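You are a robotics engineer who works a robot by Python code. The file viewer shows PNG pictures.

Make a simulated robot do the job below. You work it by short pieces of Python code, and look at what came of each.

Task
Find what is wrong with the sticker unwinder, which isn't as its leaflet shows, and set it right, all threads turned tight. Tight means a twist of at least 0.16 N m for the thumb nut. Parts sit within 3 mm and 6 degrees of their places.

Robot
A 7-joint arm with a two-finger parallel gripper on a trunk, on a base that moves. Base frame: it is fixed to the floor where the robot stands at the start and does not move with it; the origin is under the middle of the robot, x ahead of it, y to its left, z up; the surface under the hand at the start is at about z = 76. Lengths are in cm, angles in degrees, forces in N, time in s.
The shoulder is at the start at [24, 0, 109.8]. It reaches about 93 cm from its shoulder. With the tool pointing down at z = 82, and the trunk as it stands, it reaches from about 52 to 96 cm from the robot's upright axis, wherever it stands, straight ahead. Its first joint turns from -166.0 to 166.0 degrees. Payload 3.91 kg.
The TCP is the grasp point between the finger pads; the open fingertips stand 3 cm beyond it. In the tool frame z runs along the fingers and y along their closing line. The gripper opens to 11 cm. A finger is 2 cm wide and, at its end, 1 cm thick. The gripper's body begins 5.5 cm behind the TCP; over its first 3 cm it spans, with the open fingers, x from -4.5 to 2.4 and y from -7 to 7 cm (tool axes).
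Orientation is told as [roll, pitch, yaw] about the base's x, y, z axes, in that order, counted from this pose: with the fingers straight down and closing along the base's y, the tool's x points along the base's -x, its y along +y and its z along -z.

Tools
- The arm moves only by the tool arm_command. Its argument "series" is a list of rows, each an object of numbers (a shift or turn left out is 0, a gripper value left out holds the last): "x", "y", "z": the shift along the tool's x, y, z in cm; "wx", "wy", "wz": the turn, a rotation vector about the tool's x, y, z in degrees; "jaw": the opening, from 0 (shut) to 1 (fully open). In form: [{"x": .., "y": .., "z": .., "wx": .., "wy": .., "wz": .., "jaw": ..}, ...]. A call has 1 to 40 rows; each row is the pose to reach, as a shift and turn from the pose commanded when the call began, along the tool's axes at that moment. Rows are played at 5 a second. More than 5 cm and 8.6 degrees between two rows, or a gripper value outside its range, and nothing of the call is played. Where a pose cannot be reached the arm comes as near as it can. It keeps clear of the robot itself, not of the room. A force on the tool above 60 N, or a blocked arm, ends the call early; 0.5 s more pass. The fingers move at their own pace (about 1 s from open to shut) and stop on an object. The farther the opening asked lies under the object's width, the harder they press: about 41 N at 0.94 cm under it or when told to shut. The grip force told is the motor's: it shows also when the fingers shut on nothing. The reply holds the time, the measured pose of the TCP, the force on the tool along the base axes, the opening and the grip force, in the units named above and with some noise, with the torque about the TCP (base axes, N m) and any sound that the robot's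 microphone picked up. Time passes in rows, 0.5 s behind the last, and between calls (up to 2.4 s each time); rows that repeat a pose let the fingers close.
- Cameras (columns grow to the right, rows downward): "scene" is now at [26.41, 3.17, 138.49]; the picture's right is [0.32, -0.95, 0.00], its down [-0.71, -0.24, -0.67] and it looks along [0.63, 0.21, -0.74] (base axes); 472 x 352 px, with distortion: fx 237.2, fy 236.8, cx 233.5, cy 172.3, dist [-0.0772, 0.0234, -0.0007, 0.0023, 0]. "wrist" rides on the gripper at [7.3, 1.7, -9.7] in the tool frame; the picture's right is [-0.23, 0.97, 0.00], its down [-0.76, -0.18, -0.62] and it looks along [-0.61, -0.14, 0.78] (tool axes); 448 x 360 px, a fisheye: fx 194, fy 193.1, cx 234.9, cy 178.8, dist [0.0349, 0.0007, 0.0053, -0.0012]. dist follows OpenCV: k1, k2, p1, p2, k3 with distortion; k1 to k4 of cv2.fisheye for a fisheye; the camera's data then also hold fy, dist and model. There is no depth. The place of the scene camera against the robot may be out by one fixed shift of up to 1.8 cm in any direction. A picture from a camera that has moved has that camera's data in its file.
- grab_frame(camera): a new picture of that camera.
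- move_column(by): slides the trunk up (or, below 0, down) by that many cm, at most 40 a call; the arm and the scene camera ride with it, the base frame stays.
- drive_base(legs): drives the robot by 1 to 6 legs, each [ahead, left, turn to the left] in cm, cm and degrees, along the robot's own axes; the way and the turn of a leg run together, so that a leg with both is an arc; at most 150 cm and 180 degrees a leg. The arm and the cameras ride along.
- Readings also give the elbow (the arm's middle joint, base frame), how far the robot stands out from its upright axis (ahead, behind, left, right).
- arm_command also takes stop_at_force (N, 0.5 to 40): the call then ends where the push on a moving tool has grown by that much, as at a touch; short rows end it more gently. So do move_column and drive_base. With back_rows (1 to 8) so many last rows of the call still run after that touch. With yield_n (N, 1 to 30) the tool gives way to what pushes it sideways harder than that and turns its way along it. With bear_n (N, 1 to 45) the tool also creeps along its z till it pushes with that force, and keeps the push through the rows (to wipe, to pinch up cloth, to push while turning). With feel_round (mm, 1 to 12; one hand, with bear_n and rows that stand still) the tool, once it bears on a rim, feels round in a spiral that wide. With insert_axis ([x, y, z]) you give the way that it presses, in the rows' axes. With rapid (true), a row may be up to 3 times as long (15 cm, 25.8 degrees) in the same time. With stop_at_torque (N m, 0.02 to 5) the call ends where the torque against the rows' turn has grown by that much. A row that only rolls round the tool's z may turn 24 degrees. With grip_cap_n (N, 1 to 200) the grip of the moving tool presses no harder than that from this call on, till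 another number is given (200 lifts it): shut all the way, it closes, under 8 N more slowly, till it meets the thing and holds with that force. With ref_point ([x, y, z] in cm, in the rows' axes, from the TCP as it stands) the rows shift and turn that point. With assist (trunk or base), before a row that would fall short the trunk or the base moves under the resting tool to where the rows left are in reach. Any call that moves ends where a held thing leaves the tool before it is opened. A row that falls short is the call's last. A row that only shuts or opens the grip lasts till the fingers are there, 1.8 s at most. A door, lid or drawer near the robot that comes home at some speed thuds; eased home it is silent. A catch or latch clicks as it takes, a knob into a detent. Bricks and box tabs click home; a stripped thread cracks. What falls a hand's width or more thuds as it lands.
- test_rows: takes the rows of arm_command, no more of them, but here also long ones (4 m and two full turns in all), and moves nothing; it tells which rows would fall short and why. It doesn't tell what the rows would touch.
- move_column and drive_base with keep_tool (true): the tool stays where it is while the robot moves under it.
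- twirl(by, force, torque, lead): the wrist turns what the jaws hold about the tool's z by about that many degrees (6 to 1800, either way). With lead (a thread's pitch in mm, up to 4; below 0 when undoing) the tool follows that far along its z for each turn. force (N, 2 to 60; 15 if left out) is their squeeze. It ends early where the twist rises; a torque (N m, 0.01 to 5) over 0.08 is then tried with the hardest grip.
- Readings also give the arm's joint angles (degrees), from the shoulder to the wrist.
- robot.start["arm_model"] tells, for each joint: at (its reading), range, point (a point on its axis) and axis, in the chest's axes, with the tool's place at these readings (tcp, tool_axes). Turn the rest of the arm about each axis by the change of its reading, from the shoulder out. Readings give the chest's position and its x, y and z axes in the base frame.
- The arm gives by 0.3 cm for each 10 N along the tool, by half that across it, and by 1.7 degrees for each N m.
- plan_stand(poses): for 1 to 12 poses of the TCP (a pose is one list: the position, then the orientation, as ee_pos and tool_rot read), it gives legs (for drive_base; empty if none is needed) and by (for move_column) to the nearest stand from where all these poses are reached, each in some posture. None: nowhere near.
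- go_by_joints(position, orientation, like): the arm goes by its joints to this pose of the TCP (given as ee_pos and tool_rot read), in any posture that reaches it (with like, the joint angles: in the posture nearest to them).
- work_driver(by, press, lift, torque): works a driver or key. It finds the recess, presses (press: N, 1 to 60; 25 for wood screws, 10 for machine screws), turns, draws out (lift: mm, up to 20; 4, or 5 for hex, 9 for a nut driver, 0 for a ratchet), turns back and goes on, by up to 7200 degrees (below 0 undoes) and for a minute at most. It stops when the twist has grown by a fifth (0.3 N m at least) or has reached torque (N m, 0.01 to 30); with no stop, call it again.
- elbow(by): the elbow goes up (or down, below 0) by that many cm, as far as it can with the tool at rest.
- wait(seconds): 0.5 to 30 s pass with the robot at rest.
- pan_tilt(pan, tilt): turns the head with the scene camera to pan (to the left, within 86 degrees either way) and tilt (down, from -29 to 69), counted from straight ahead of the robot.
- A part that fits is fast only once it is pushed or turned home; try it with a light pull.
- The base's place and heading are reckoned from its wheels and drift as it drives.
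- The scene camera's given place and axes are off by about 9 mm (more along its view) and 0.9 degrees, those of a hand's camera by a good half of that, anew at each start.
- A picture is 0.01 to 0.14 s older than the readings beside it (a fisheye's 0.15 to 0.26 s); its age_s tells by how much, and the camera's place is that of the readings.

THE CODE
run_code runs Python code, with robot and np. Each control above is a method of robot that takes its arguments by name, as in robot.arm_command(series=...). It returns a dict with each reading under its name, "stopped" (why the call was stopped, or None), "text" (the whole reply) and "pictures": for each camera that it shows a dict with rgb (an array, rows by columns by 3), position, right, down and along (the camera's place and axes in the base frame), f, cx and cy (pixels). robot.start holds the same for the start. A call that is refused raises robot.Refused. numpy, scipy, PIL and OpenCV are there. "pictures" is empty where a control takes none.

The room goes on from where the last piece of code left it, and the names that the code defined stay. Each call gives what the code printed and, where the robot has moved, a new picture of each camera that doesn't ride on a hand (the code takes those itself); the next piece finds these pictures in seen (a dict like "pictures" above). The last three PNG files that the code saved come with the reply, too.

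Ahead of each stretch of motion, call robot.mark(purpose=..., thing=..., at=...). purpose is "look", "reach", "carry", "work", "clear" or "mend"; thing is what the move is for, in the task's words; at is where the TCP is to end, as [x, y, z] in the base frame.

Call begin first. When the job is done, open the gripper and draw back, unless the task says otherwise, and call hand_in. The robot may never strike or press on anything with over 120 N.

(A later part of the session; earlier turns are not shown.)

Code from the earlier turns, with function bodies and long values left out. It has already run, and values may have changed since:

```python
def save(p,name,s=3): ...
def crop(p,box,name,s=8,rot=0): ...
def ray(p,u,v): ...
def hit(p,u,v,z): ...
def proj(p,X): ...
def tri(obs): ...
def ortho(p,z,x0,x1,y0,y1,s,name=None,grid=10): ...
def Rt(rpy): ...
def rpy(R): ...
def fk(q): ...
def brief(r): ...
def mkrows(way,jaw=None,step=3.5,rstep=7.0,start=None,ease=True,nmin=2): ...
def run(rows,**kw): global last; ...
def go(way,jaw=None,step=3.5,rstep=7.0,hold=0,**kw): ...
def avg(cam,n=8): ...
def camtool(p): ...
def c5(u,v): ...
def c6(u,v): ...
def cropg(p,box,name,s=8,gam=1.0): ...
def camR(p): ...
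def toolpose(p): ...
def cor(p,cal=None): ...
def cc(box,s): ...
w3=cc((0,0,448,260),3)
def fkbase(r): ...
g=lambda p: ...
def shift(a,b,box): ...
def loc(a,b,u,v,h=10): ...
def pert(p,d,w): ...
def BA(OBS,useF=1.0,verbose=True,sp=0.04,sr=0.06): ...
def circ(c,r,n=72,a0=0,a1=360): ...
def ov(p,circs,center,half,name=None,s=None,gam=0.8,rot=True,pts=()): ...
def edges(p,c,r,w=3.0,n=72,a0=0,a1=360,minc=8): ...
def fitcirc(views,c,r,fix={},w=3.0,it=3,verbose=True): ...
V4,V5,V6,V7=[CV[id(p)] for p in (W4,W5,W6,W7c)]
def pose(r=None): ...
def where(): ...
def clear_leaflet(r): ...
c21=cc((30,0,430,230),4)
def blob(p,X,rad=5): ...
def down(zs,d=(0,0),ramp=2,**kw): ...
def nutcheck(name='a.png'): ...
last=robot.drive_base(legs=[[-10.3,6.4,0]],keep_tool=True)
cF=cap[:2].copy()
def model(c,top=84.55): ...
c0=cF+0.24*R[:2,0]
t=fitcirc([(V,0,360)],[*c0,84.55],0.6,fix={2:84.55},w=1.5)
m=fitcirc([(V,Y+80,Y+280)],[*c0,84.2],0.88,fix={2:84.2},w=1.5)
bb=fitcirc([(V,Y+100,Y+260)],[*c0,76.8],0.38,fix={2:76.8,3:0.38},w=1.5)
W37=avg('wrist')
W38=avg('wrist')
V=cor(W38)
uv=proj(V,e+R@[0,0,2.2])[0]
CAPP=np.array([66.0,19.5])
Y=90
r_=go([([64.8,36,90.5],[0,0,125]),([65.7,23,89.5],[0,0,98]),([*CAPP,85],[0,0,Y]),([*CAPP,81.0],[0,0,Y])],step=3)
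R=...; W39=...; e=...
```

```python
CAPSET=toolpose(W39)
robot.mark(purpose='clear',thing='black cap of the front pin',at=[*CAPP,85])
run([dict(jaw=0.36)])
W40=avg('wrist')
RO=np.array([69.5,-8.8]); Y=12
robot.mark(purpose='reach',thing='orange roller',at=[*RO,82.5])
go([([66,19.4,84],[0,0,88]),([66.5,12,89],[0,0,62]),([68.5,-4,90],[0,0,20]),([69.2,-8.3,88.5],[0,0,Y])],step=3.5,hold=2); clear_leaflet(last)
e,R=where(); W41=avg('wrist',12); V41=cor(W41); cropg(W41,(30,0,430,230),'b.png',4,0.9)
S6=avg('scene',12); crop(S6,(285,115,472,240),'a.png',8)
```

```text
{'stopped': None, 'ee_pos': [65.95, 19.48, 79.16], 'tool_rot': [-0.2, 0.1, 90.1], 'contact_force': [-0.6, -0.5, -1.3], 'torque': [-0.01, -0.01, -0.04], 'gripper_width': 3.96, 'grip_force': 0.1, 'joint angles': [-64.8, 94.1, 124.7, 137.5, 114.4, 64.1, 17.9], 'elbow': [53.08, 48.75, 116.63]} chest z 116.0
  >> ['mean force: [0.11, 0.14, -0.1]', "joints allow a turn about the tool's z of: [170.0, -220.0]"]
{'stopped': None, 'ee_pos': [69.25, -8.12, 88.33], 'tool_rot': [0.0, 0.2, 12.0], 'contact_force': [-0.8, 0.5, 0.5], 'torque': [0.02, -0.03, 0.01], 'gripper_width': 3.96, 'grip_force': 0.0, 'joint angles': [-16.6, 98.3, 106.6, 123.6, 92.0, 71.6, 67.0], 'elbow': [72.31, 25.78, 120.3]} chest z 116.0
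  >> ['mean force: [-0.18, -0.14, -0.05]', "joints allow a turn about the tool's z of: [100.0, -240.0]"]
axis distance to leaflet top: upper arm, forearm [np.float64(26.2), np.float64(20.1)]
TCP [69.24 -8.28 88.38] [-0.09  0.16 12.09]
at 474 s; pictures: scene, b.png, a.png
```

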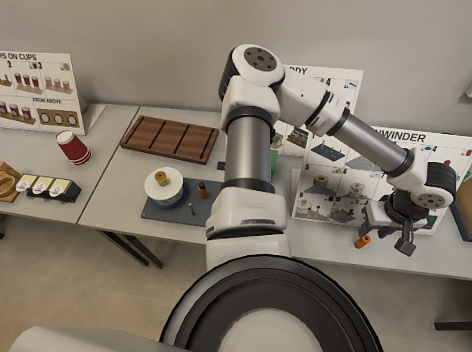

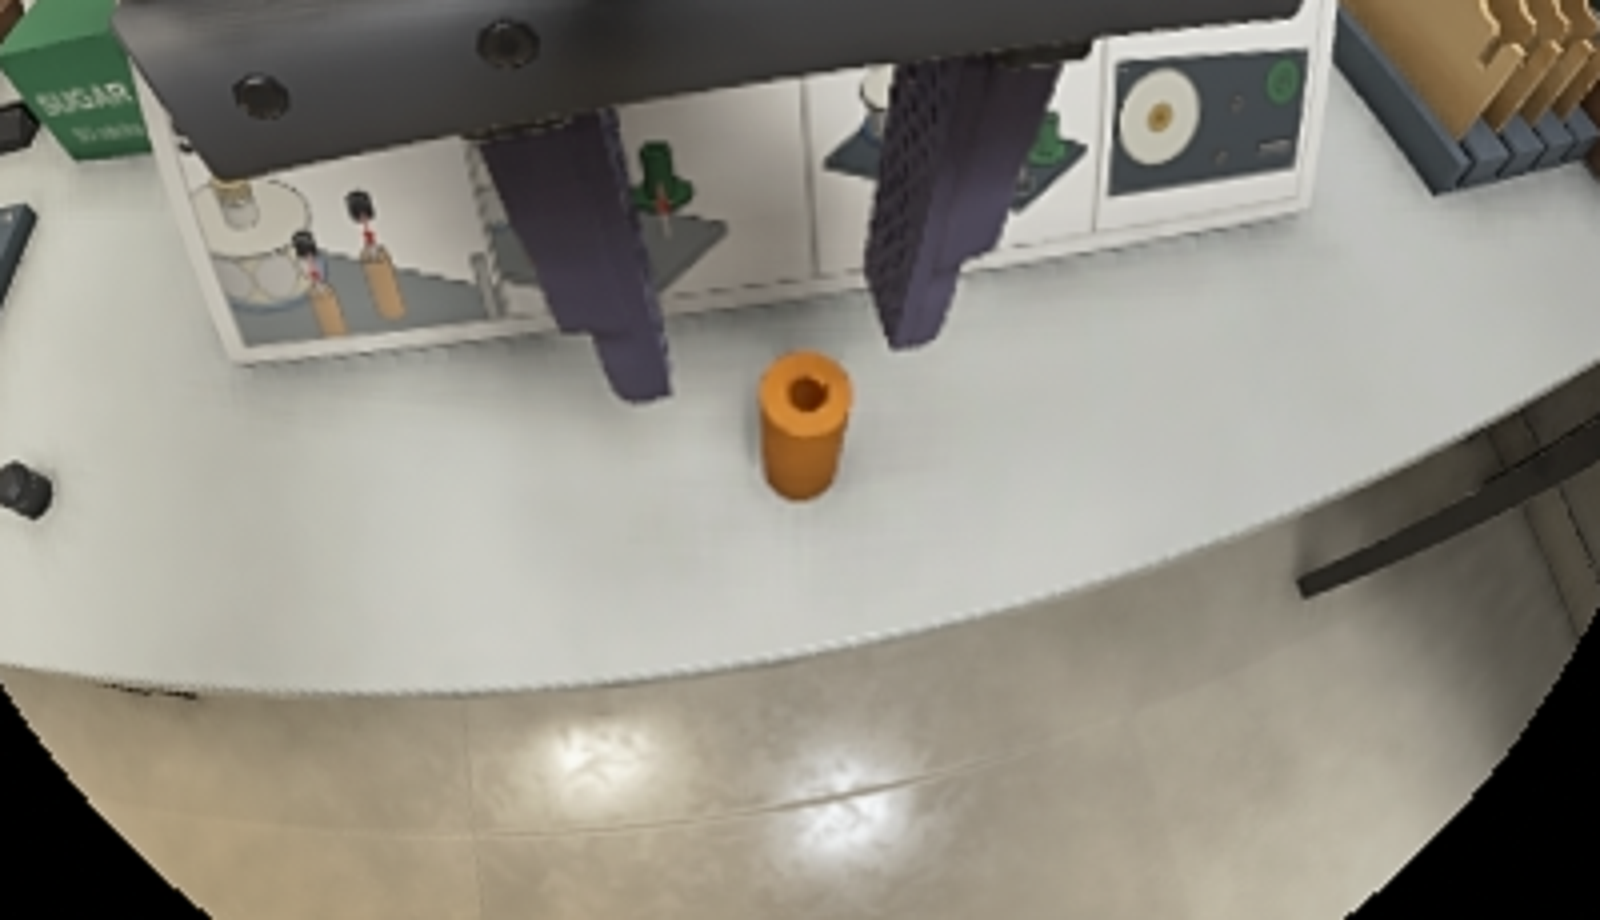

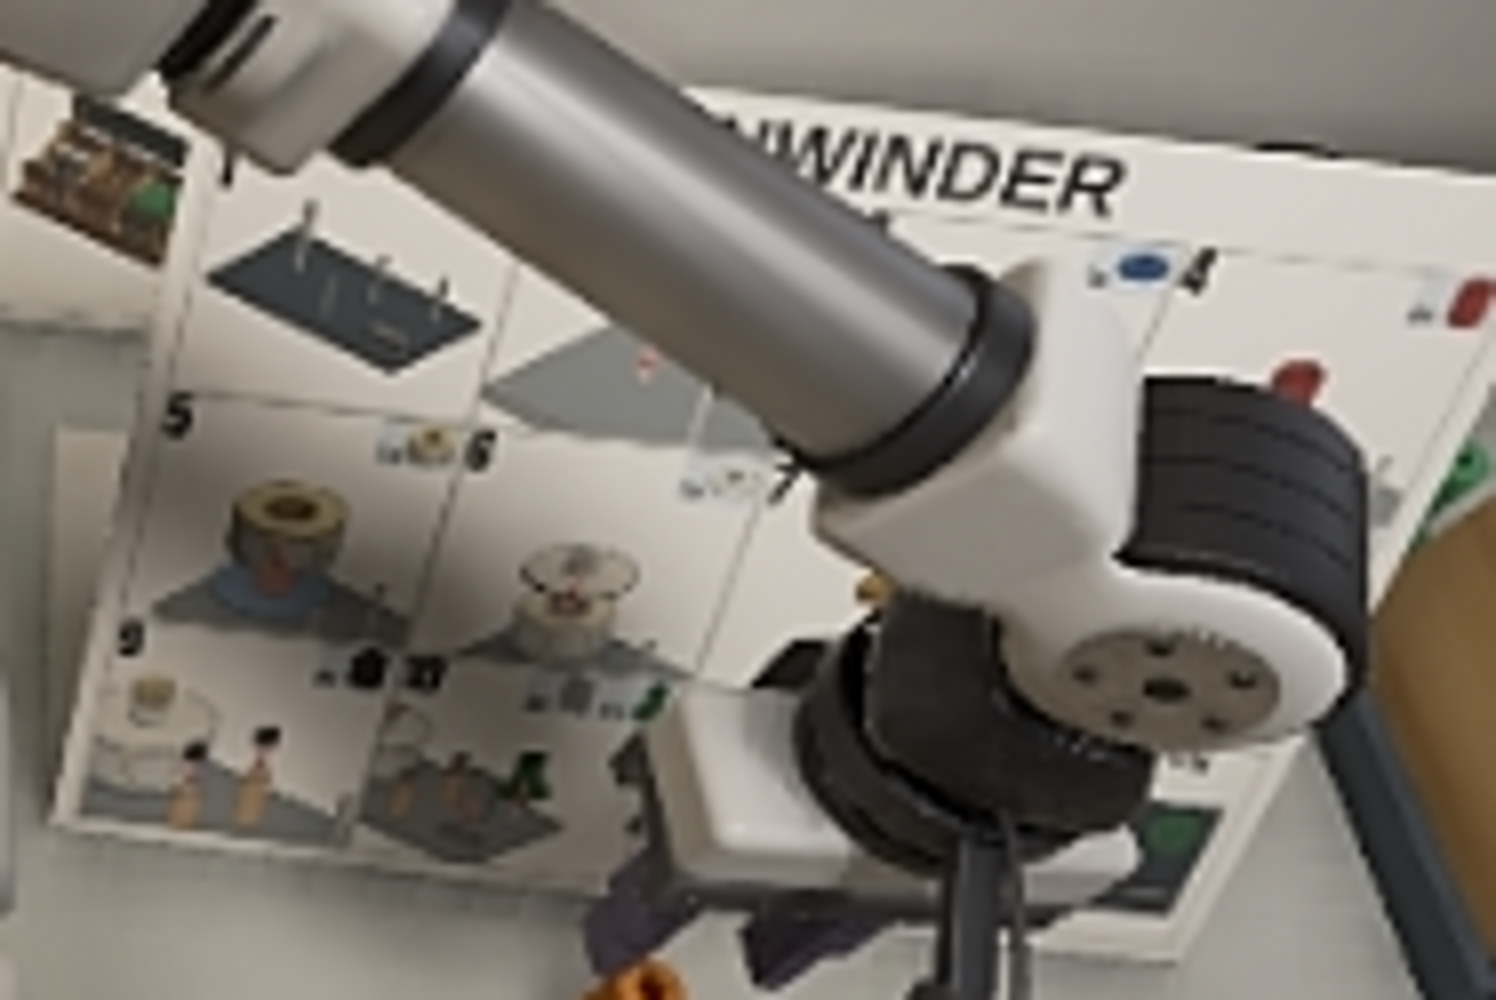

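```python
V=V41
for zt in (81.0,81.5,82.0):
    c=hit(V,*c21(806,393),zt); t=fitcirc([(V,0,360)],c,1.1,fix={2:zt},w=2)
    b=fitcirc([(V,Y+100,Y+260)],[*t[:2],76.05],t[3],fix={2:76.05,3:t[3]},w=3)
print(tri([(V,*c21(806,393)),(V4,*w3(763,753))]))
cropg(W41,(95,170,165,230),'a.png',16,0.8)
cropg(W41,(300,135,400,200),'b.png',12,1.0)
```

```text
circle [69.839 -9.1   81.     1.119] n 70 med 0.1
circle [69.665 -9.077 76.05   1.119] n 32 med 0.1
circle [69.616 -9.074 81.5    1.087] n 70 med 0.1
circle [69.627 -9.081 76.05   1.087] n 32 med 0.05
circle [69.393 -9.048 82.     1.055] n 70 med 0.1
circle [69.587 -9.083 76.05   1.055] n 32 med 0.1
(array([70.08165512, -9.2322285 , 80.52359856]), [array([-1.23,  0.26]), array([ 0.52, -0.18])])
at 474 s; pictures: a.png, b.png
```

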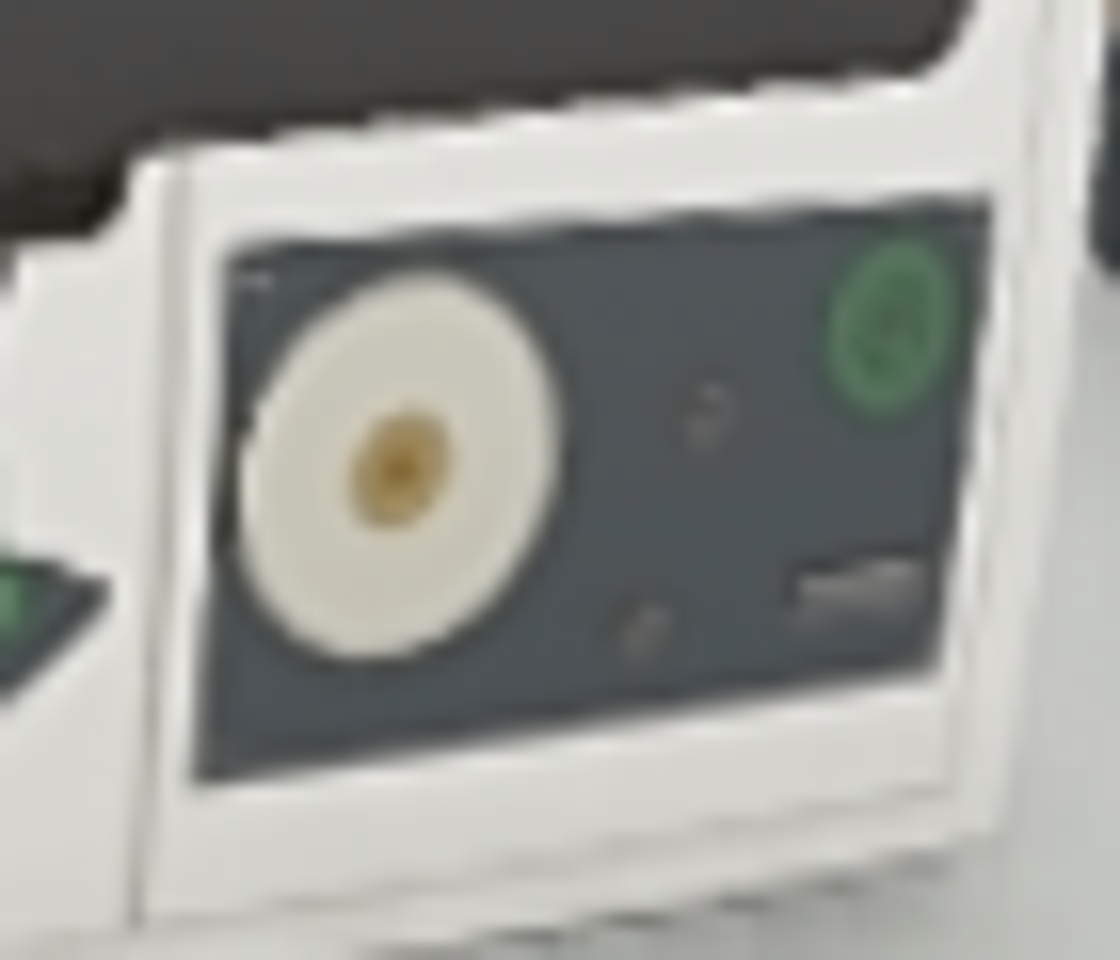

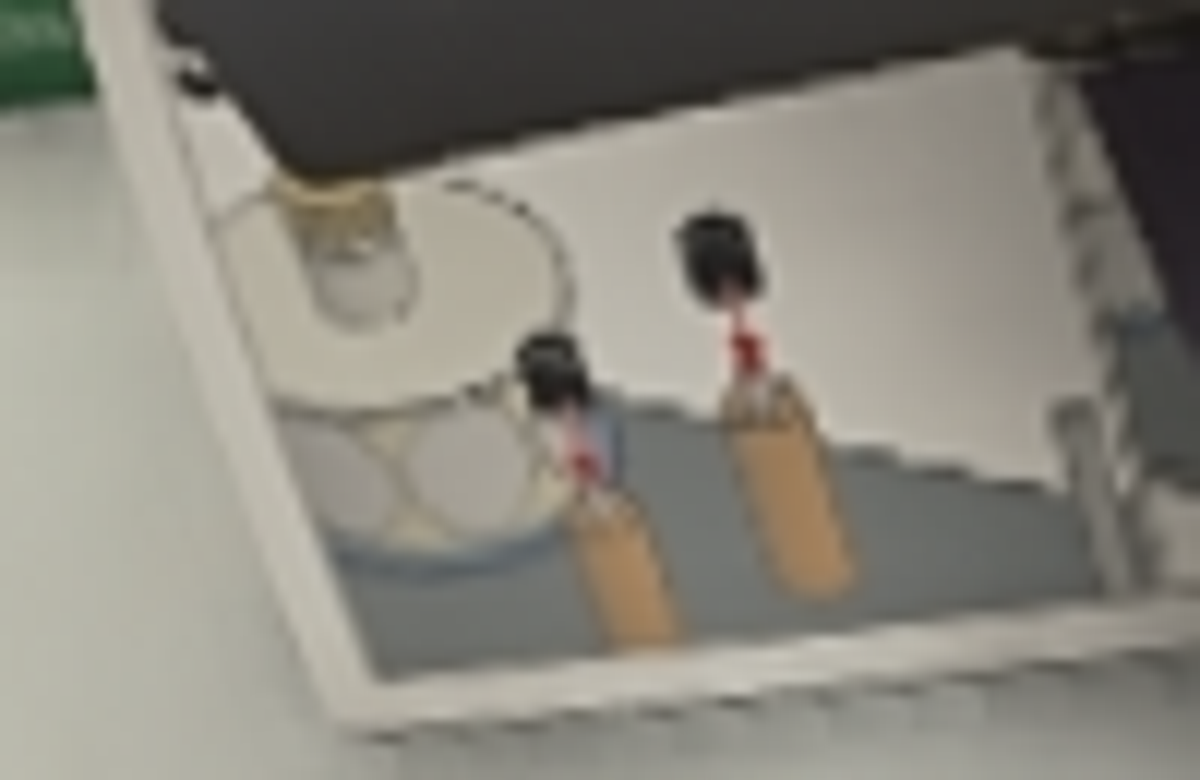

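```python
RO=np.array([69.62,-9.08])
go([([*RO,86],[0,0,Y]),([*RO,82.3],[0,0,Y])],step=1.8,hold=1)
e,R=where(); p=avg('wrist'); V=cor(p)
t=fitcirc([(V,0,360)],[*RO,81.5],1.09,fix={2:81.5},w=4); o=R.T@(t[:3]-e); print('roller in tool',o)
if np.hypot(o[0],o[1])<0.5:
    ox=float(o[0]) if abs(o[0])>0.08 else 0; oy=float(o[1]) if abs(o[1])>0.1 else 0
    run(([dict(x=ox,y=oy)] if ox or oy else [])+[dict(x=ox,y=oy,jaw=0.13)])
    e,R=where(); W42=avg('wrist'); V=cor(W42)
    t=fitcirc([(V,Y+120,Y+240),(V,Y-60,Y+60)],[*RO,81.5],1.09,fix={2:81.5},w=2.5); o=R.T@(t[:3]-e); print('roller in tool',o)
    b=fitcirc([(V,Y+100,Y+260)],[*t[:2],76.05],t[3],fix={2:76.05,3:t[3]},w=3); RB=R.T@(b[:3]-e); print('bottom in tool',RB)
    ov(V,[(t[:3],t[3]),(b[:3],b[3])],[*RO,79],50,'a.png')
```

```text
{'stopped': None, 'ee_pos': [69.54, -8.9, 82.39], 'tool_rot': [0.2, -0.1, 11.9], 'contact_force': [1.2, 0.5, 0.0], 'torque': [0.0, 0.02, 0.06], 'gripper_width': 3.96, 'grip_force': 0.0, 'joint angles': [-13.5, 91.9, 113.3, 119.2, 100.2, 69.1, 66.1], 'elbow': [73.09, 24.17, 116.41]} chest z 116.57
  >> ["joints allow a turn about the tool's z of: [100.0, -260.0]"]
TCP [69.41 -9.1  82.34] [ 0.18 -0.1  11.82]
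circle [69.79  -9.144 81.5    1.038] n 30 med 0.31
roller in tool [-0.36260099 -0.12775598  0.83782456]
{'stopped': None, 'ee_pos': [69.79, -9.02, 82.31], 'tool_rot': [0.2, -0.1, 11.9], 'contact_force': [0.1, -0.8, 0.1], 'torque': [-0.03, 0.01, -0.04], 'gripper_width': 2.06, 'grip_force': 27.9, 'joint angles': [-13.4, 91.9, 113.2, 118.6, 99.9, 69.0, 66.7], 'elbow': [73.09, 24.17, 116.41]} chest z 116.57
  >> ["joints allow a turn about the tool's z of: [100.0, -260.0]"]
TCP [69.9  -9.06 82.42] [ 0.07 -0.19 11.82]
circle [69.637 -9.099 81.5    1.088] n 47 med 0.13
roller in tool [0.2656658  0.01460197 0.92145466]
circle [69.656 -9.099 76.05   1.088] n 32 med 0.1
bottom in tool [2.65476965e-01 3.97215800e-03 6.37147707e+00]
at 477 s; pictures: scene, a.png
```

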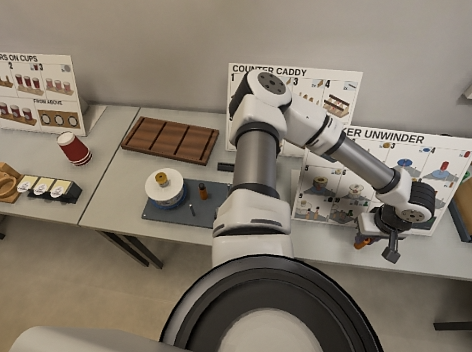

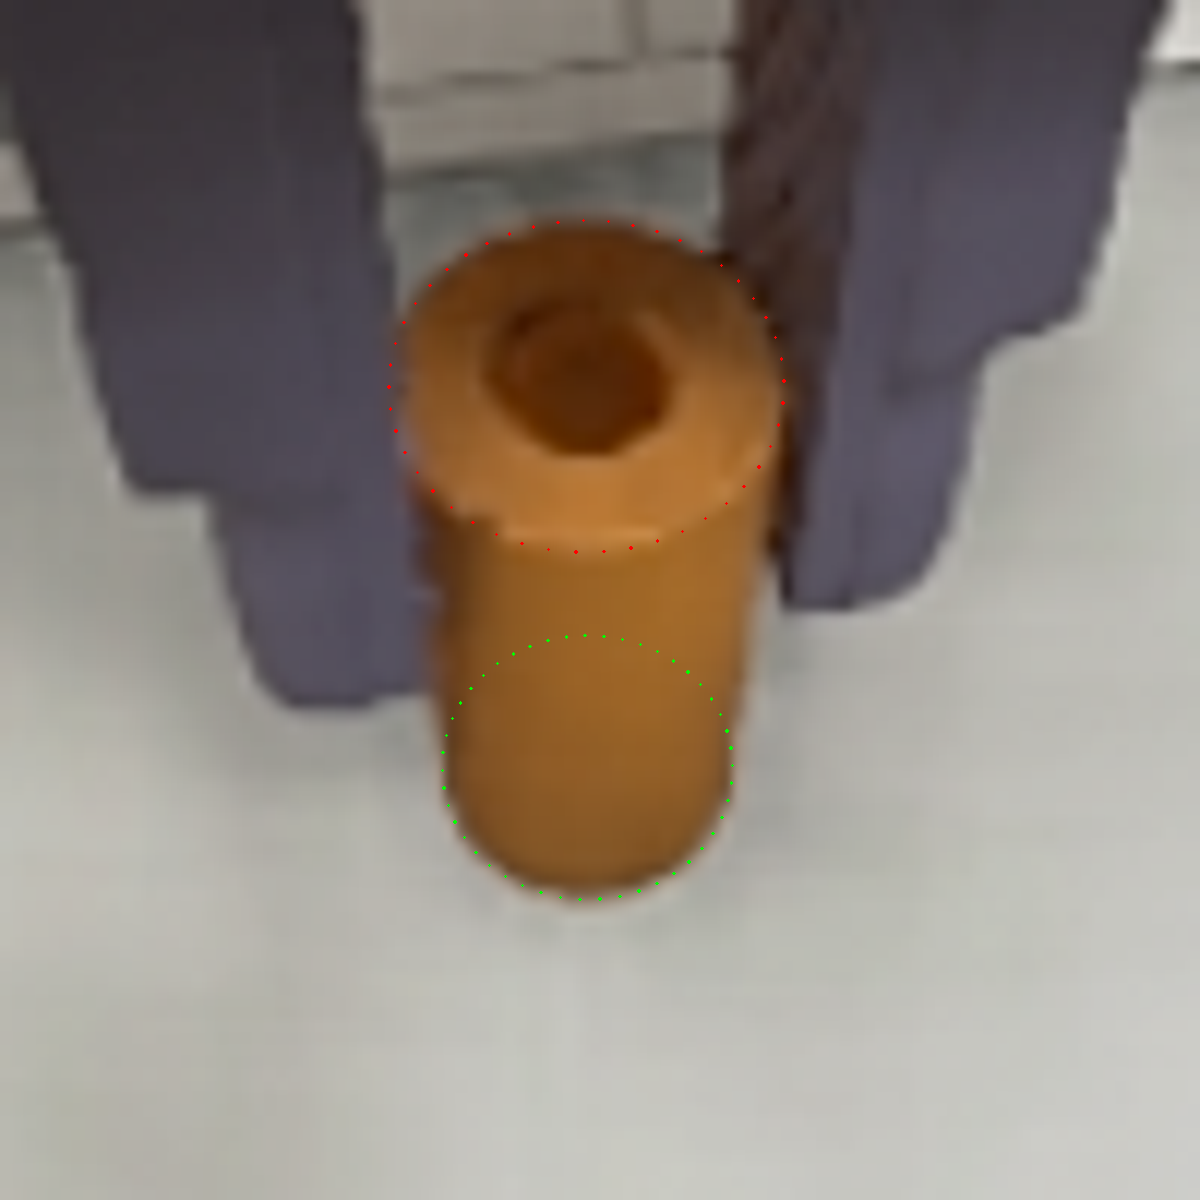

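```python
PF=np.array([64.61,39.56]); Y=130
tg=PF-(Rt([0,0,Y])@RB)[:2]
robot.mark(purpose='carry',thing='orange roller',at=[*tg,83.4])
go([([69.4,-8.6,88],[0,0,14]),([67,2,93],[0,0,40]),([65,25,94.5],[0,0,100]),([tg[0],tg[1]-1,93.2],[0,0,128]),([*tg,91.0],[0,0,Y])],step=3.6,hold=3)
e,R=where(); W43=avg('wrist'); V=cor(W43)
zb=(e+R@RB)[2]
b=fitcirc([(V,Y+100,Y+260)],e+R@RB,1.088,fix={2:zb,3:1.088},w=2); print('bottom in tool',R.T@(b[:3]-e))
f=fitcirc([(V,Y+100,Y+260)],[*PF,76.8],0.38,fix={2:76.8,3:0.38},w=2.5); print('pin - roller',f[:2]-b[:2])
ov(V,[(b[:3],b[3]),(f[:3],f[3]),([*f[:2],83.5],.38)],[*PF,83],40,'a.png',gam=0.6)
```

```text
{'stopped': None, 'ee_pos': [64.53, 39.81, 90.93], 'tool_rot': [-0.1, 0.1, 129.6], 'contact_force': [-0.5, -0.6, -0.9], 'torque': [0.02, -0.02, -0.01], 'gripper_width': 2.06, 'grip_force': 26.9, 'joint angles': [-98.6, 106.3, 106.5, 131.3, 88.0, 67.1, 25.6], 'elbow': [32.85, 50.44, 125.31]} chest z 116.37
  >> ['mean force: [0.05, -0.01, -0.52]', "joints allow a turn about the tool's z of: [140.0, -190.0]"]
TCP [64.53 39.75 90.97] [ 3.0000e-02 -3.0000e-02  1.2969e+02]
circle [64.69  39.536 84.601  1.088] n 32 med 0.09
bottom in tool [0.26799353 0.0088033  6.37147841]
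circle [64.538 39.595 76.8    0.38 ] n 32 med 0.0
pin - roller [-0.15143456  0.05841814]
at 481 s; pictures: scene, a.png
```

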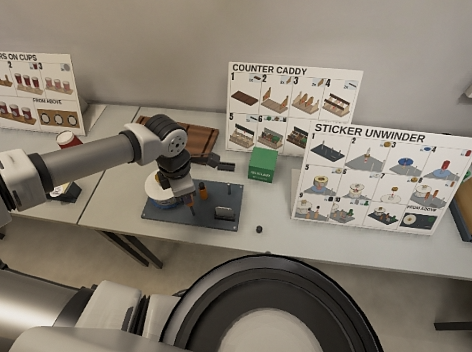

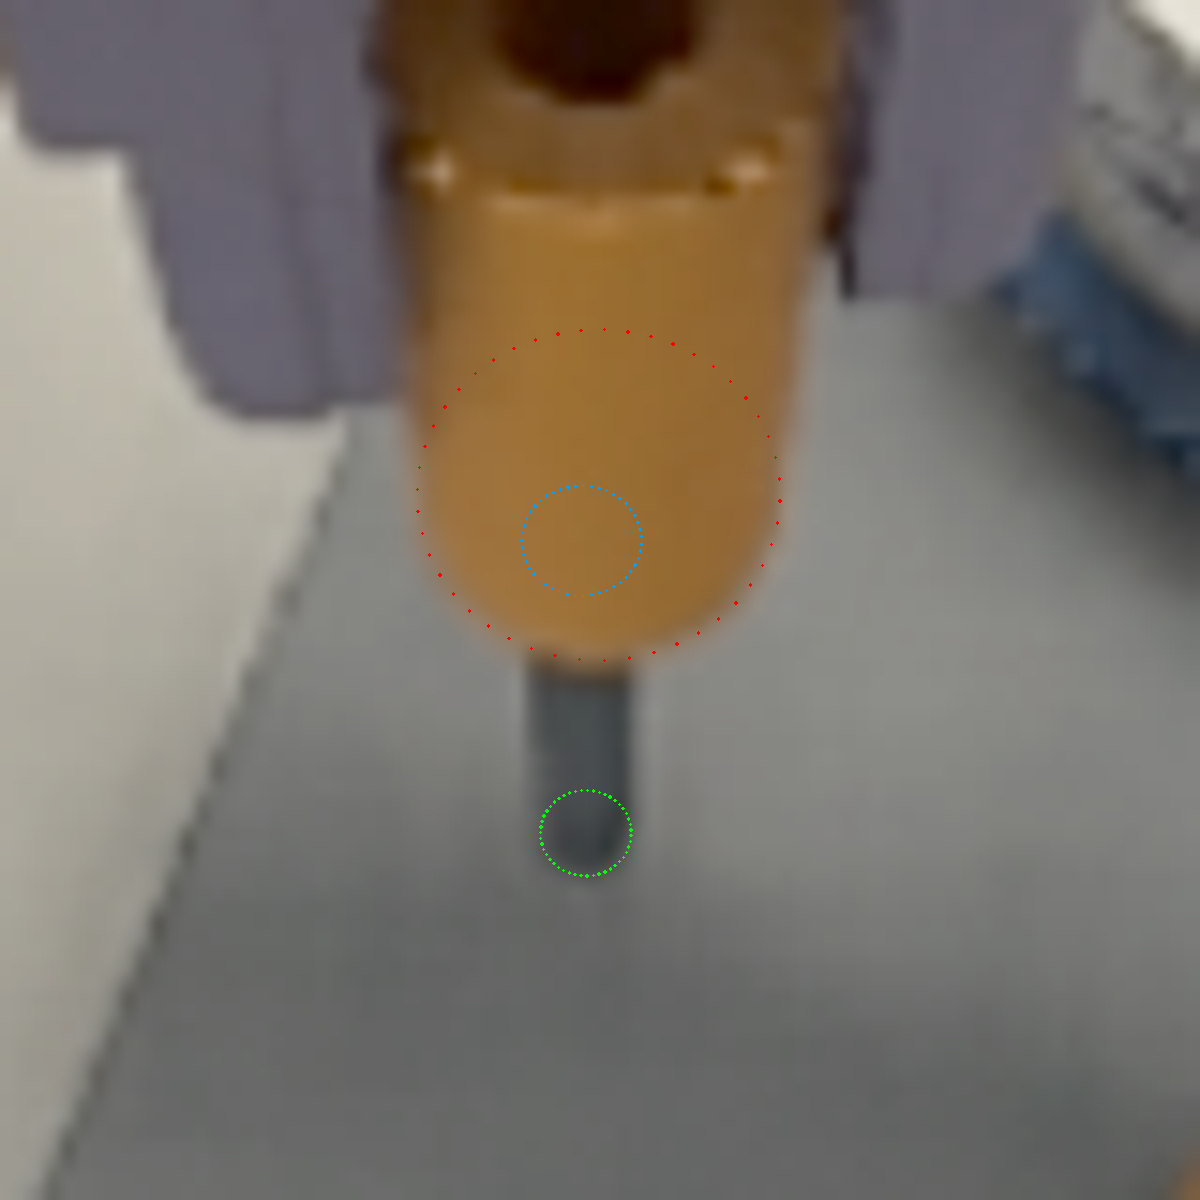

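```python
down([0.15,0.4,0.7,1.0,1.3,1.6,2.0,2.5,3.0,3.5,4.0,4.5,5.0,5.5,6.0,6.5,7.0,7.3,7.6,7.9,8.2],d=(-0.12,0.0),stop_at_force=5)
e,R=where(); W44=avg('wrist'); V=cor(W44); print('roller bottom',e+R@RB)
ov(V,[(e+R@RB,1.088)],e+R@[0,0,3],50,'a.png',gam=0.6)
```

```text
{'stopped': "stopped in row 20: the force on the tool changed by as much as was asked; the commanded pose now lies on the row's line, as far along as the tool got", 'ee_pos': [64.35, 39.79, 83.58], 'tool_rot': [0.0, 0.1, 129.6], 'contact_force': [0.1, -0.2, 0.4], 'torque': [-0.01, -0.02, 0.03], 'gripper_width': 2.06, 'grip_force': 27.7, 'joint angles': [-95.1, 100.0, 116.7, 128.4, 98.9, 63.0, 22.4], 'elbow': [34.61, 51.48, 120.71]} chest z 116.37
  >> ["joints allow a turn about the tool's z of: [150.0, -200.0]", "stopped in row 20: the force on the tool changed by as much as was asked; the commanded pose now lies on the row's line, as far along as the tool got"]
TCP [64.37 39.6  83.64] [ 5.0000e-02 -1.0000e-02  1.2974e+02]
roller bottom [64.53524586 39.39126661 77.26819713]
at 486 s; pictures: scene, a.png
```

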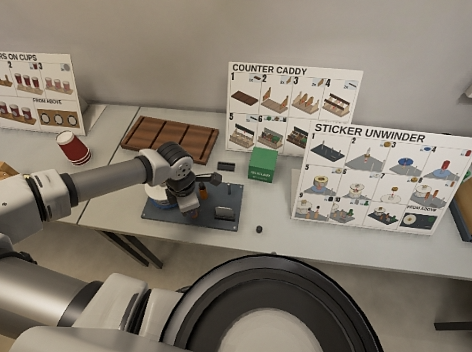

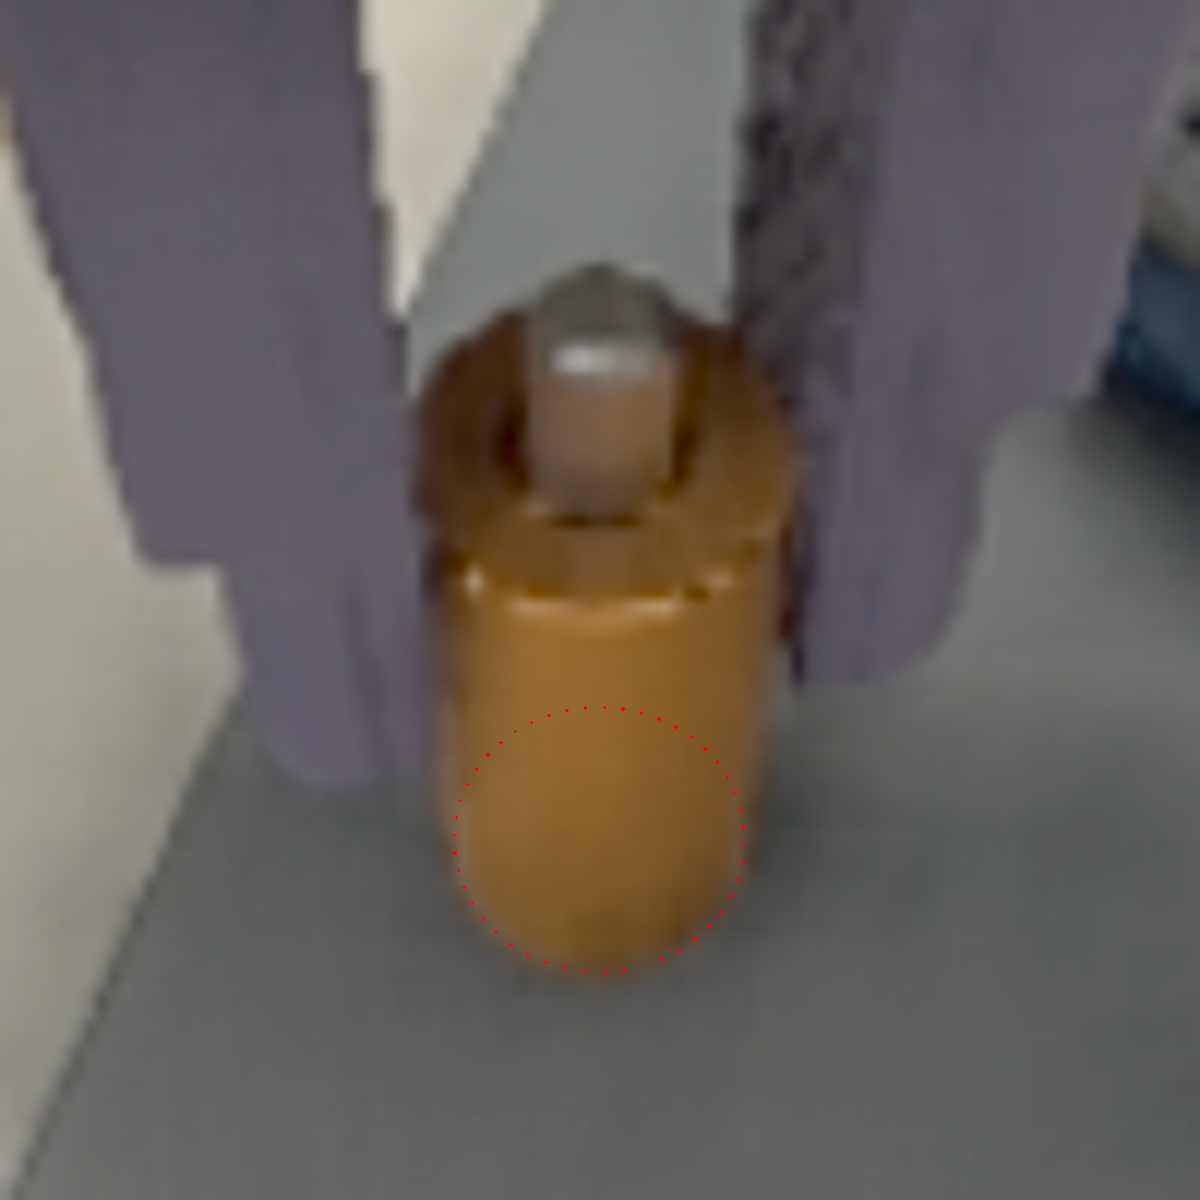

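```python
robot.mark(purpose='clear',thing='orange roller',at=[64.4,39.6,89])
run([dict(jaw=0.34)])
W45=avg('wrist'); V45=cor(W45)
CP=CAPSET[0][:2]; Y=90
robot.mark(purpose='reach',thing='black cap of the front pin',at=[*CP,79.3])
go([([64.4,39.6,88],[0,0,129]),([64.7,35.5,90.5],[0,0,122]),([65.7,23,89],[0,0,97]),([*CP,85],[0,0,Y]),([*CP,79.75],[0,0,Y])],step=3,hold=3)
e,R=where(); W46=avg('wrist'); V=cor(W46)
t=fitcirc([(V,0,360)],[*CP,77.9],0.6,fix={2:77.9},w=2.5); print('top in tool',R.T@(t[:3]-e))
ov(V,model(t[:2],77.9),[*CP,77],40,'a.png',gam=0.6)
V40=cor(W40); t0=fitcirc([(V40,0,360)],[*CP,77.9],0.6,fix={2:77.9},w=2.5); e0,R0_=toolpose(W40); print('top in tool at set-down',R0_.T@(t0[:3]-e0))
```

```text
{'stopped': None, 'ee_pos': [64.35, 39.79, 83.58], 'tool_rot': [0.0, 0.1, 129.6], 'contact_force': [-0.4, 0.6, 0.7], 'torque': [0.03, -0.03, -0.02], 'gripper_width': 3.75, 'grip_force': 0.1, 'joint angles': [-95.1, 99.9, 116.7, 128.4, 98.9, 63.0, 22.4], 'elbow': [34.61, 51.48, 120.71]} chest z 116.37
  >> ['mean force: [-0.02, -0.04, -0.02]', "joints allow a turn about the tool's z of: [150.0, -200.0]"]
{'stopped': None, 'ee_pos': [65.94, 19.56, 79.91], 'tool_rot': [-0.1, 0.2, 90.4], 'contact_force': [-0.1, 0.1, -0.7], 'torque': [0.0, -0.01, -0.03], 'gripper_width': 3.75, 'grip_force': 0.0, 'joint angles': [-66.1, 93.5, 123.1, 138.0, 113.5, 65.6, 18.8], 'elbow': [52.33, 49.07, 116.12]} chest z 116.11
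  >> ['mean force: [0.17, 0.28, -0.13]', "joints allow a turn about the tool's z of: [170.0, -220.0]"]
TCP [66.08 19.55 79.96] [-0.11  0.15 90.5 ]
circle [65.985 19.515 77.9    0.595] n 35 med 0.22
top in tool [0.03067348 0.09582751 2.06366613]
circle [66.051 19.287 77.9    0.615] n 34 med 0.3
top in tool at set-down [ 0.17487658 -0.08440072  1.28348027]
at 490 s; pictures: scene, a.png
```

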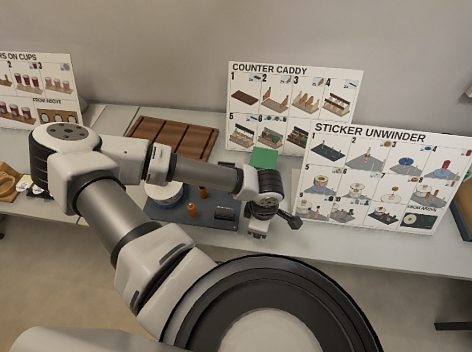

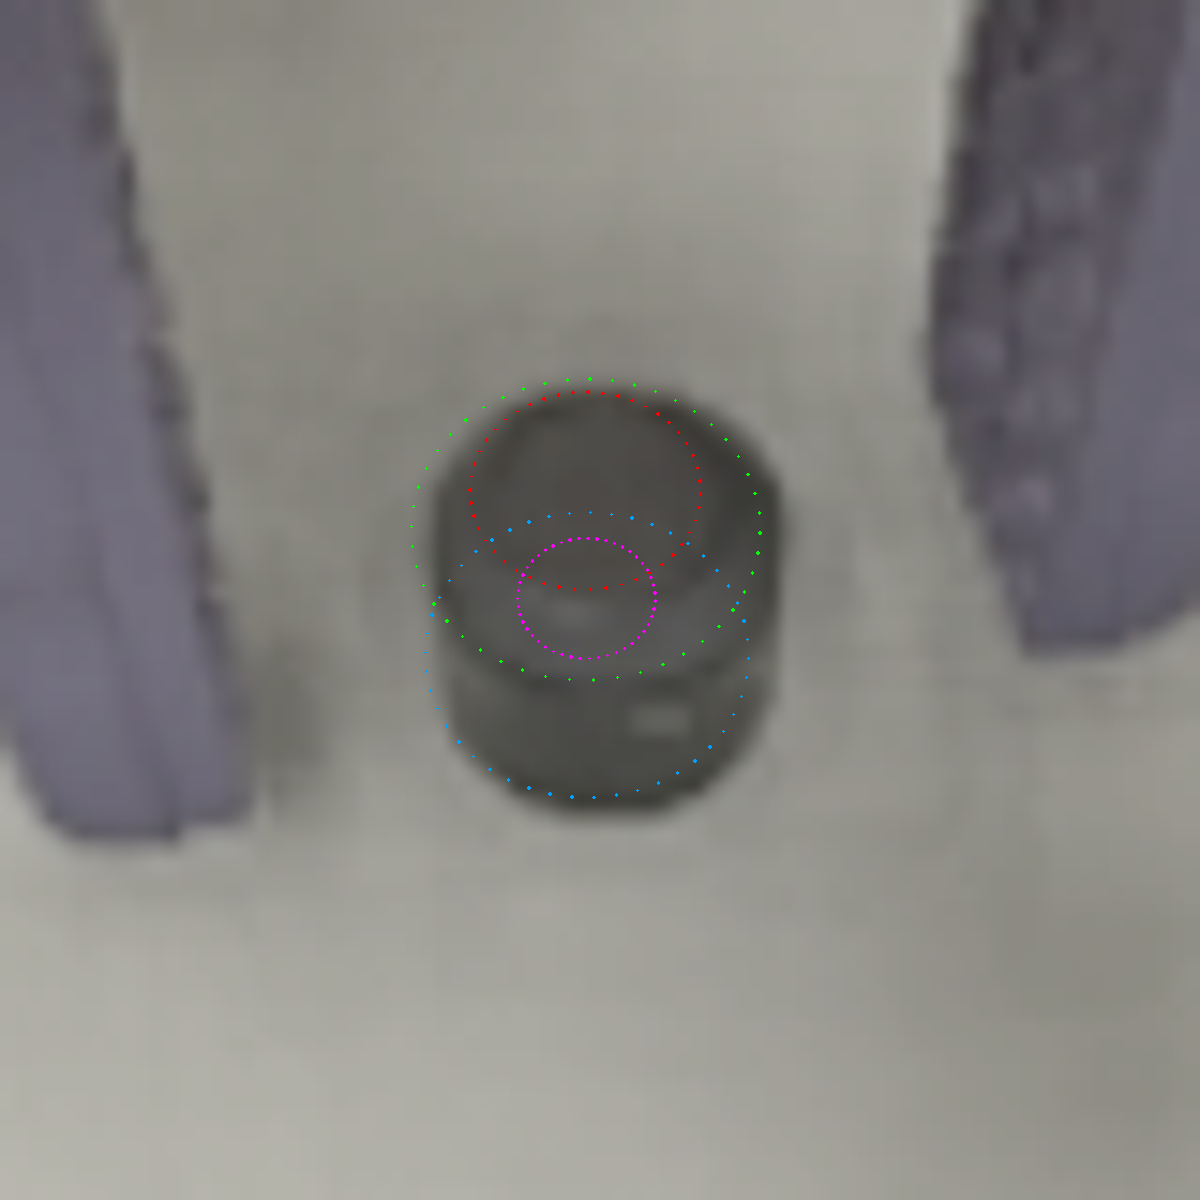

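```python
run([dict(x=0.03,z=0.3),dict(x=0.05,z=0.5),dict(x=0.05,z=0.5,jaw=0.34),dict(x=0.05,z=0.5,jaw=0.04)])
e,R=where(); W47=avg('wrist'); V=cor(W47)
def capfit(V,e,R,z_tool,Y):
    c=e+R@[0.03,0,z_tool]
    b=fitcirc([(V,Y+125,Y+235)],c,0.86,fix={2:c[2],3:0.86},w=2.5); return b,R.T@(b[:3]-e)
b,CB=capfit(V,e,R,e[2]-76.1,Y); print('cap bottom in tool',CB)
# pin top, seen over the roller just before
e5,R5=toolpose(W45)
rt=fitcirc([(V45,0,360)],[64.54,39.42,82.65],1.088,fix={3:1.088},w=2.5)
rb=fitcirc([(V45,230,390)],[64.54,39.42,77.2],1.088,fix={2:77.2,3:1.088},w=2.5)
PF=np.array([64.58,39.50]); Y=130
tg=PF-(Rt([0,0,Y])@CB)[:2]
robot.mark(purpose='carry',thing='black cap of the front pin',at=[*tg,86.0])
go([([66,19.6,85],[0,0,91]),([65.7,24,90],[0,0,99]),([64.8,36.5,91],[0,0,125]),([*tg,89.3],[0,0,Y])],step=3,hold=3)
e,R=where(); W48=avg('wrist'); V=cor(W48)
b,o=capfit(V,e,R,CB[2],Y); print('cap bottom in tool',o)
ov(V,[(b[:3],.86),([*PF,82.65],1.088),([*PF,83.7],.38),([*PF,77.2],1.088)],[*PF,83.5],40,'a.png',gam=0.6)
```

```text
{'stopped': None, 'ee_pos': [65.89, 19.54, 79.31], 'tool_rot': [0.0, 0.2, 90.4], 'contact_force': [0.2, 0.0, -0.1], 'torque': [0.03, -0.02, 0.02], 'gripper_width': 1.68, 'grip_force': 40.5, 'joint angles': [-65.7, 92.8, 123.9, 137.4, 114.4, 65.4, 18.5], 'elbow': [52.64, 48.92, 116.05]} chest z 116.11
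  >> ['mean force: [-0.05, 0.13, 0.09]', "joints allow a turn about the tool's z of: [170.0, -220.0]"]
TCP [65.95 19.49 79.22] [-4.00e-02  1.50e-01  9.04e+01]
circle [65.922 19.336 76.1    0.86 ] n 22 med 0.1
cap bottom in tool [0.14428137 0.02924662 3.1220924 ]
circle [64.402 39.64  82.386  1.088] n 57 med 0.35
circle [64.518 39.401 77.2    1.088] n 32 med 0.1
{'stopped': None, 'ee_pos': [64.54, 39.62, 89.32], 'tool_rot': [-0.1, -0.4, 129.5], 'contact_force': [-0.3, 0.1, 0.0], 'torque': [-0.03, -0.03, -0.02], 'gripper_width': 1.68, 'grip_force': 40.8, 'joint angles': [-97.1, 105.5, 109.6, 130.9, 90.9, 65.5, 24.2], 'elbow': [33.83, 50.8, 124.91]} chest z 116.37
  >> ['mean force: [-0.39, 0.08, -0.05]', "joints allow a turn about the tool's z of: [140.0, -190.0]"]
TCP [64.45 39.64 89.27] [ -0.17  -0.44 129.59]
circle [64.515 39.527 86.148  0.86 ] n 22 med 0.14
cap bottom in tool [0.14918238 0.0318997  3.12108965]
at 495 s; pictures: scene, a.png
```

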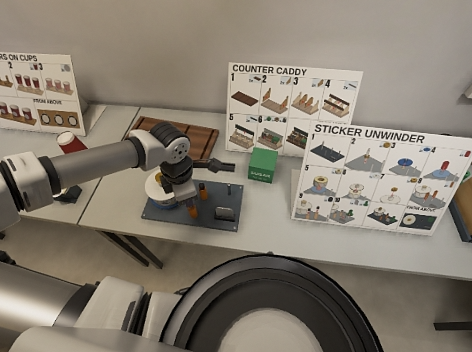

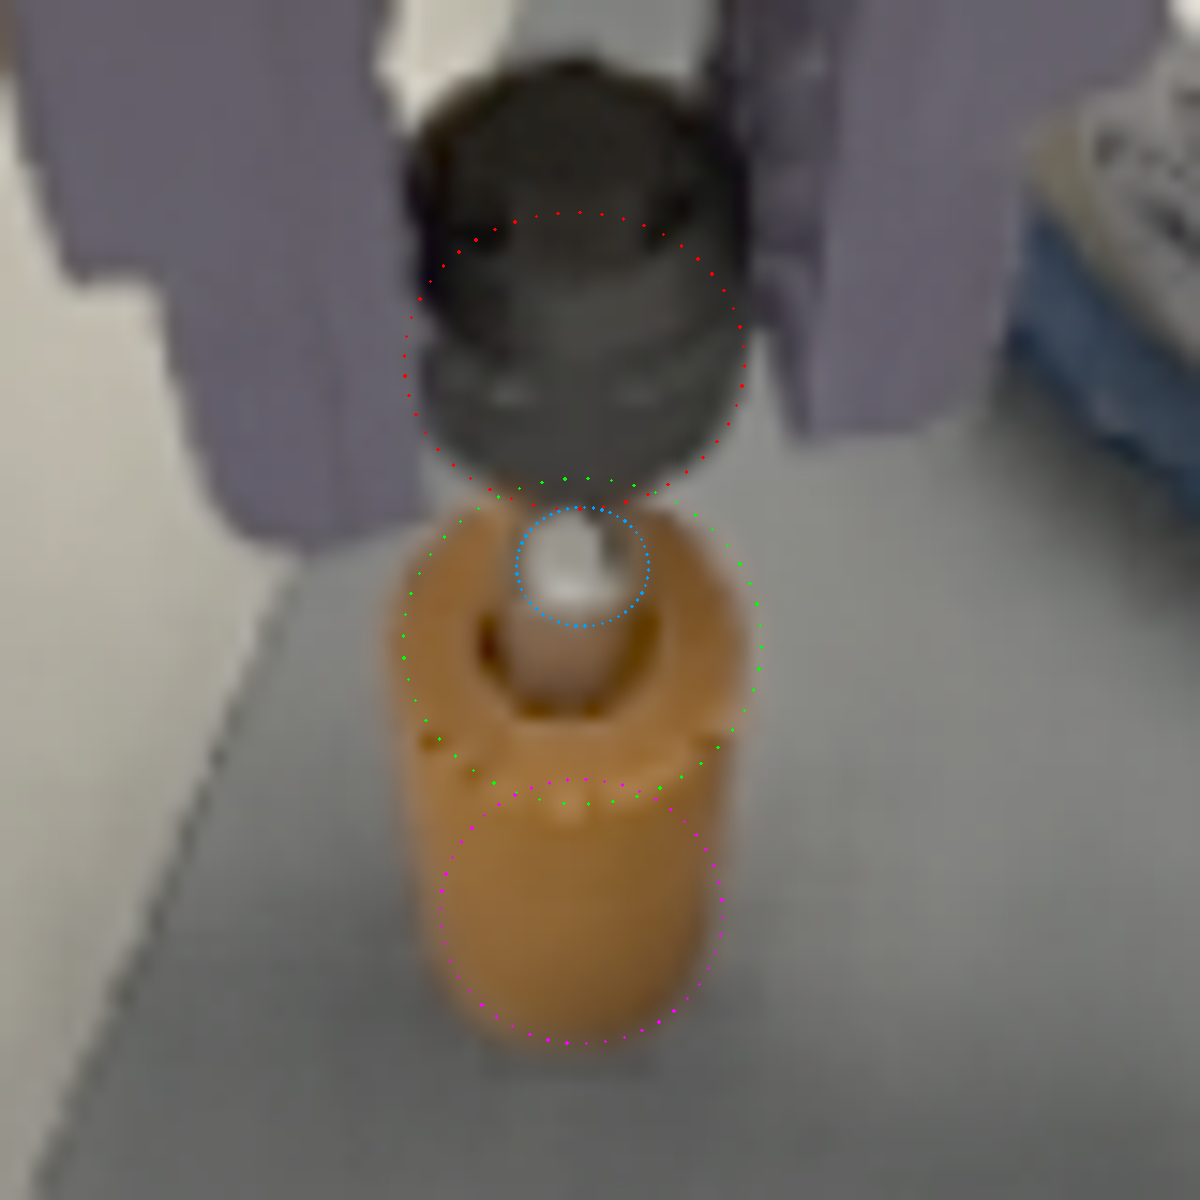

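```python
down([0.4,0.9,1.4,1.8,2.1,2.35,2.6,2.8,3.0,3.2,3.4,3.6],d=(-0.04,-0.04),stop_at_force=8)
e,R=where(); W49=avg('wrist'); V=cor(W49); print('cap bottom',e+R@CB)
ov(V,[(e+R@CB,.86),([*PF,82.65],1.088),([*PF,77.2],1.088)],[*PF,83],40,'a.png',gam=0.6)
```

```text
{'stopped': "stopped in row 12: the force on the tool changed by as much as was asked; the commanded pose now lies on the row's line, as far along as the tool got", 'ee_pos': [64.55, 39.54, 86.07], 'tool_rot': [0.2, -0.3, 129.6], 'contact_force': [-1.7, 0.7, 3.1], 'torque': [-0.08, 0.09, 0.02], 'gripper_width': 1.68, 'grip_force': 40.7, 'joint angles': [-95.2, 102.7, 114.1, 129.6, 95.4, 63.9, 22.7], 'elbow': [34.66, 51.31, 123.27]} chest z 116.37
  >> ["joints allow a turn about the tool's z of: [150.0, -200.0]", 'heard: snap', "stopped in row 12: the force on the tool changed by as much as was asked; the commanded pose now lies on the row's line, as far along as the tool got"]
TCP [64.57 39.54 86.17] [ 2.0000e-02 -4.8000e-01  1.2955e+02]
cap bottom [64.62047622 39.42594023 83.04744214]
at 498 s; pictures: scene, a.png
```

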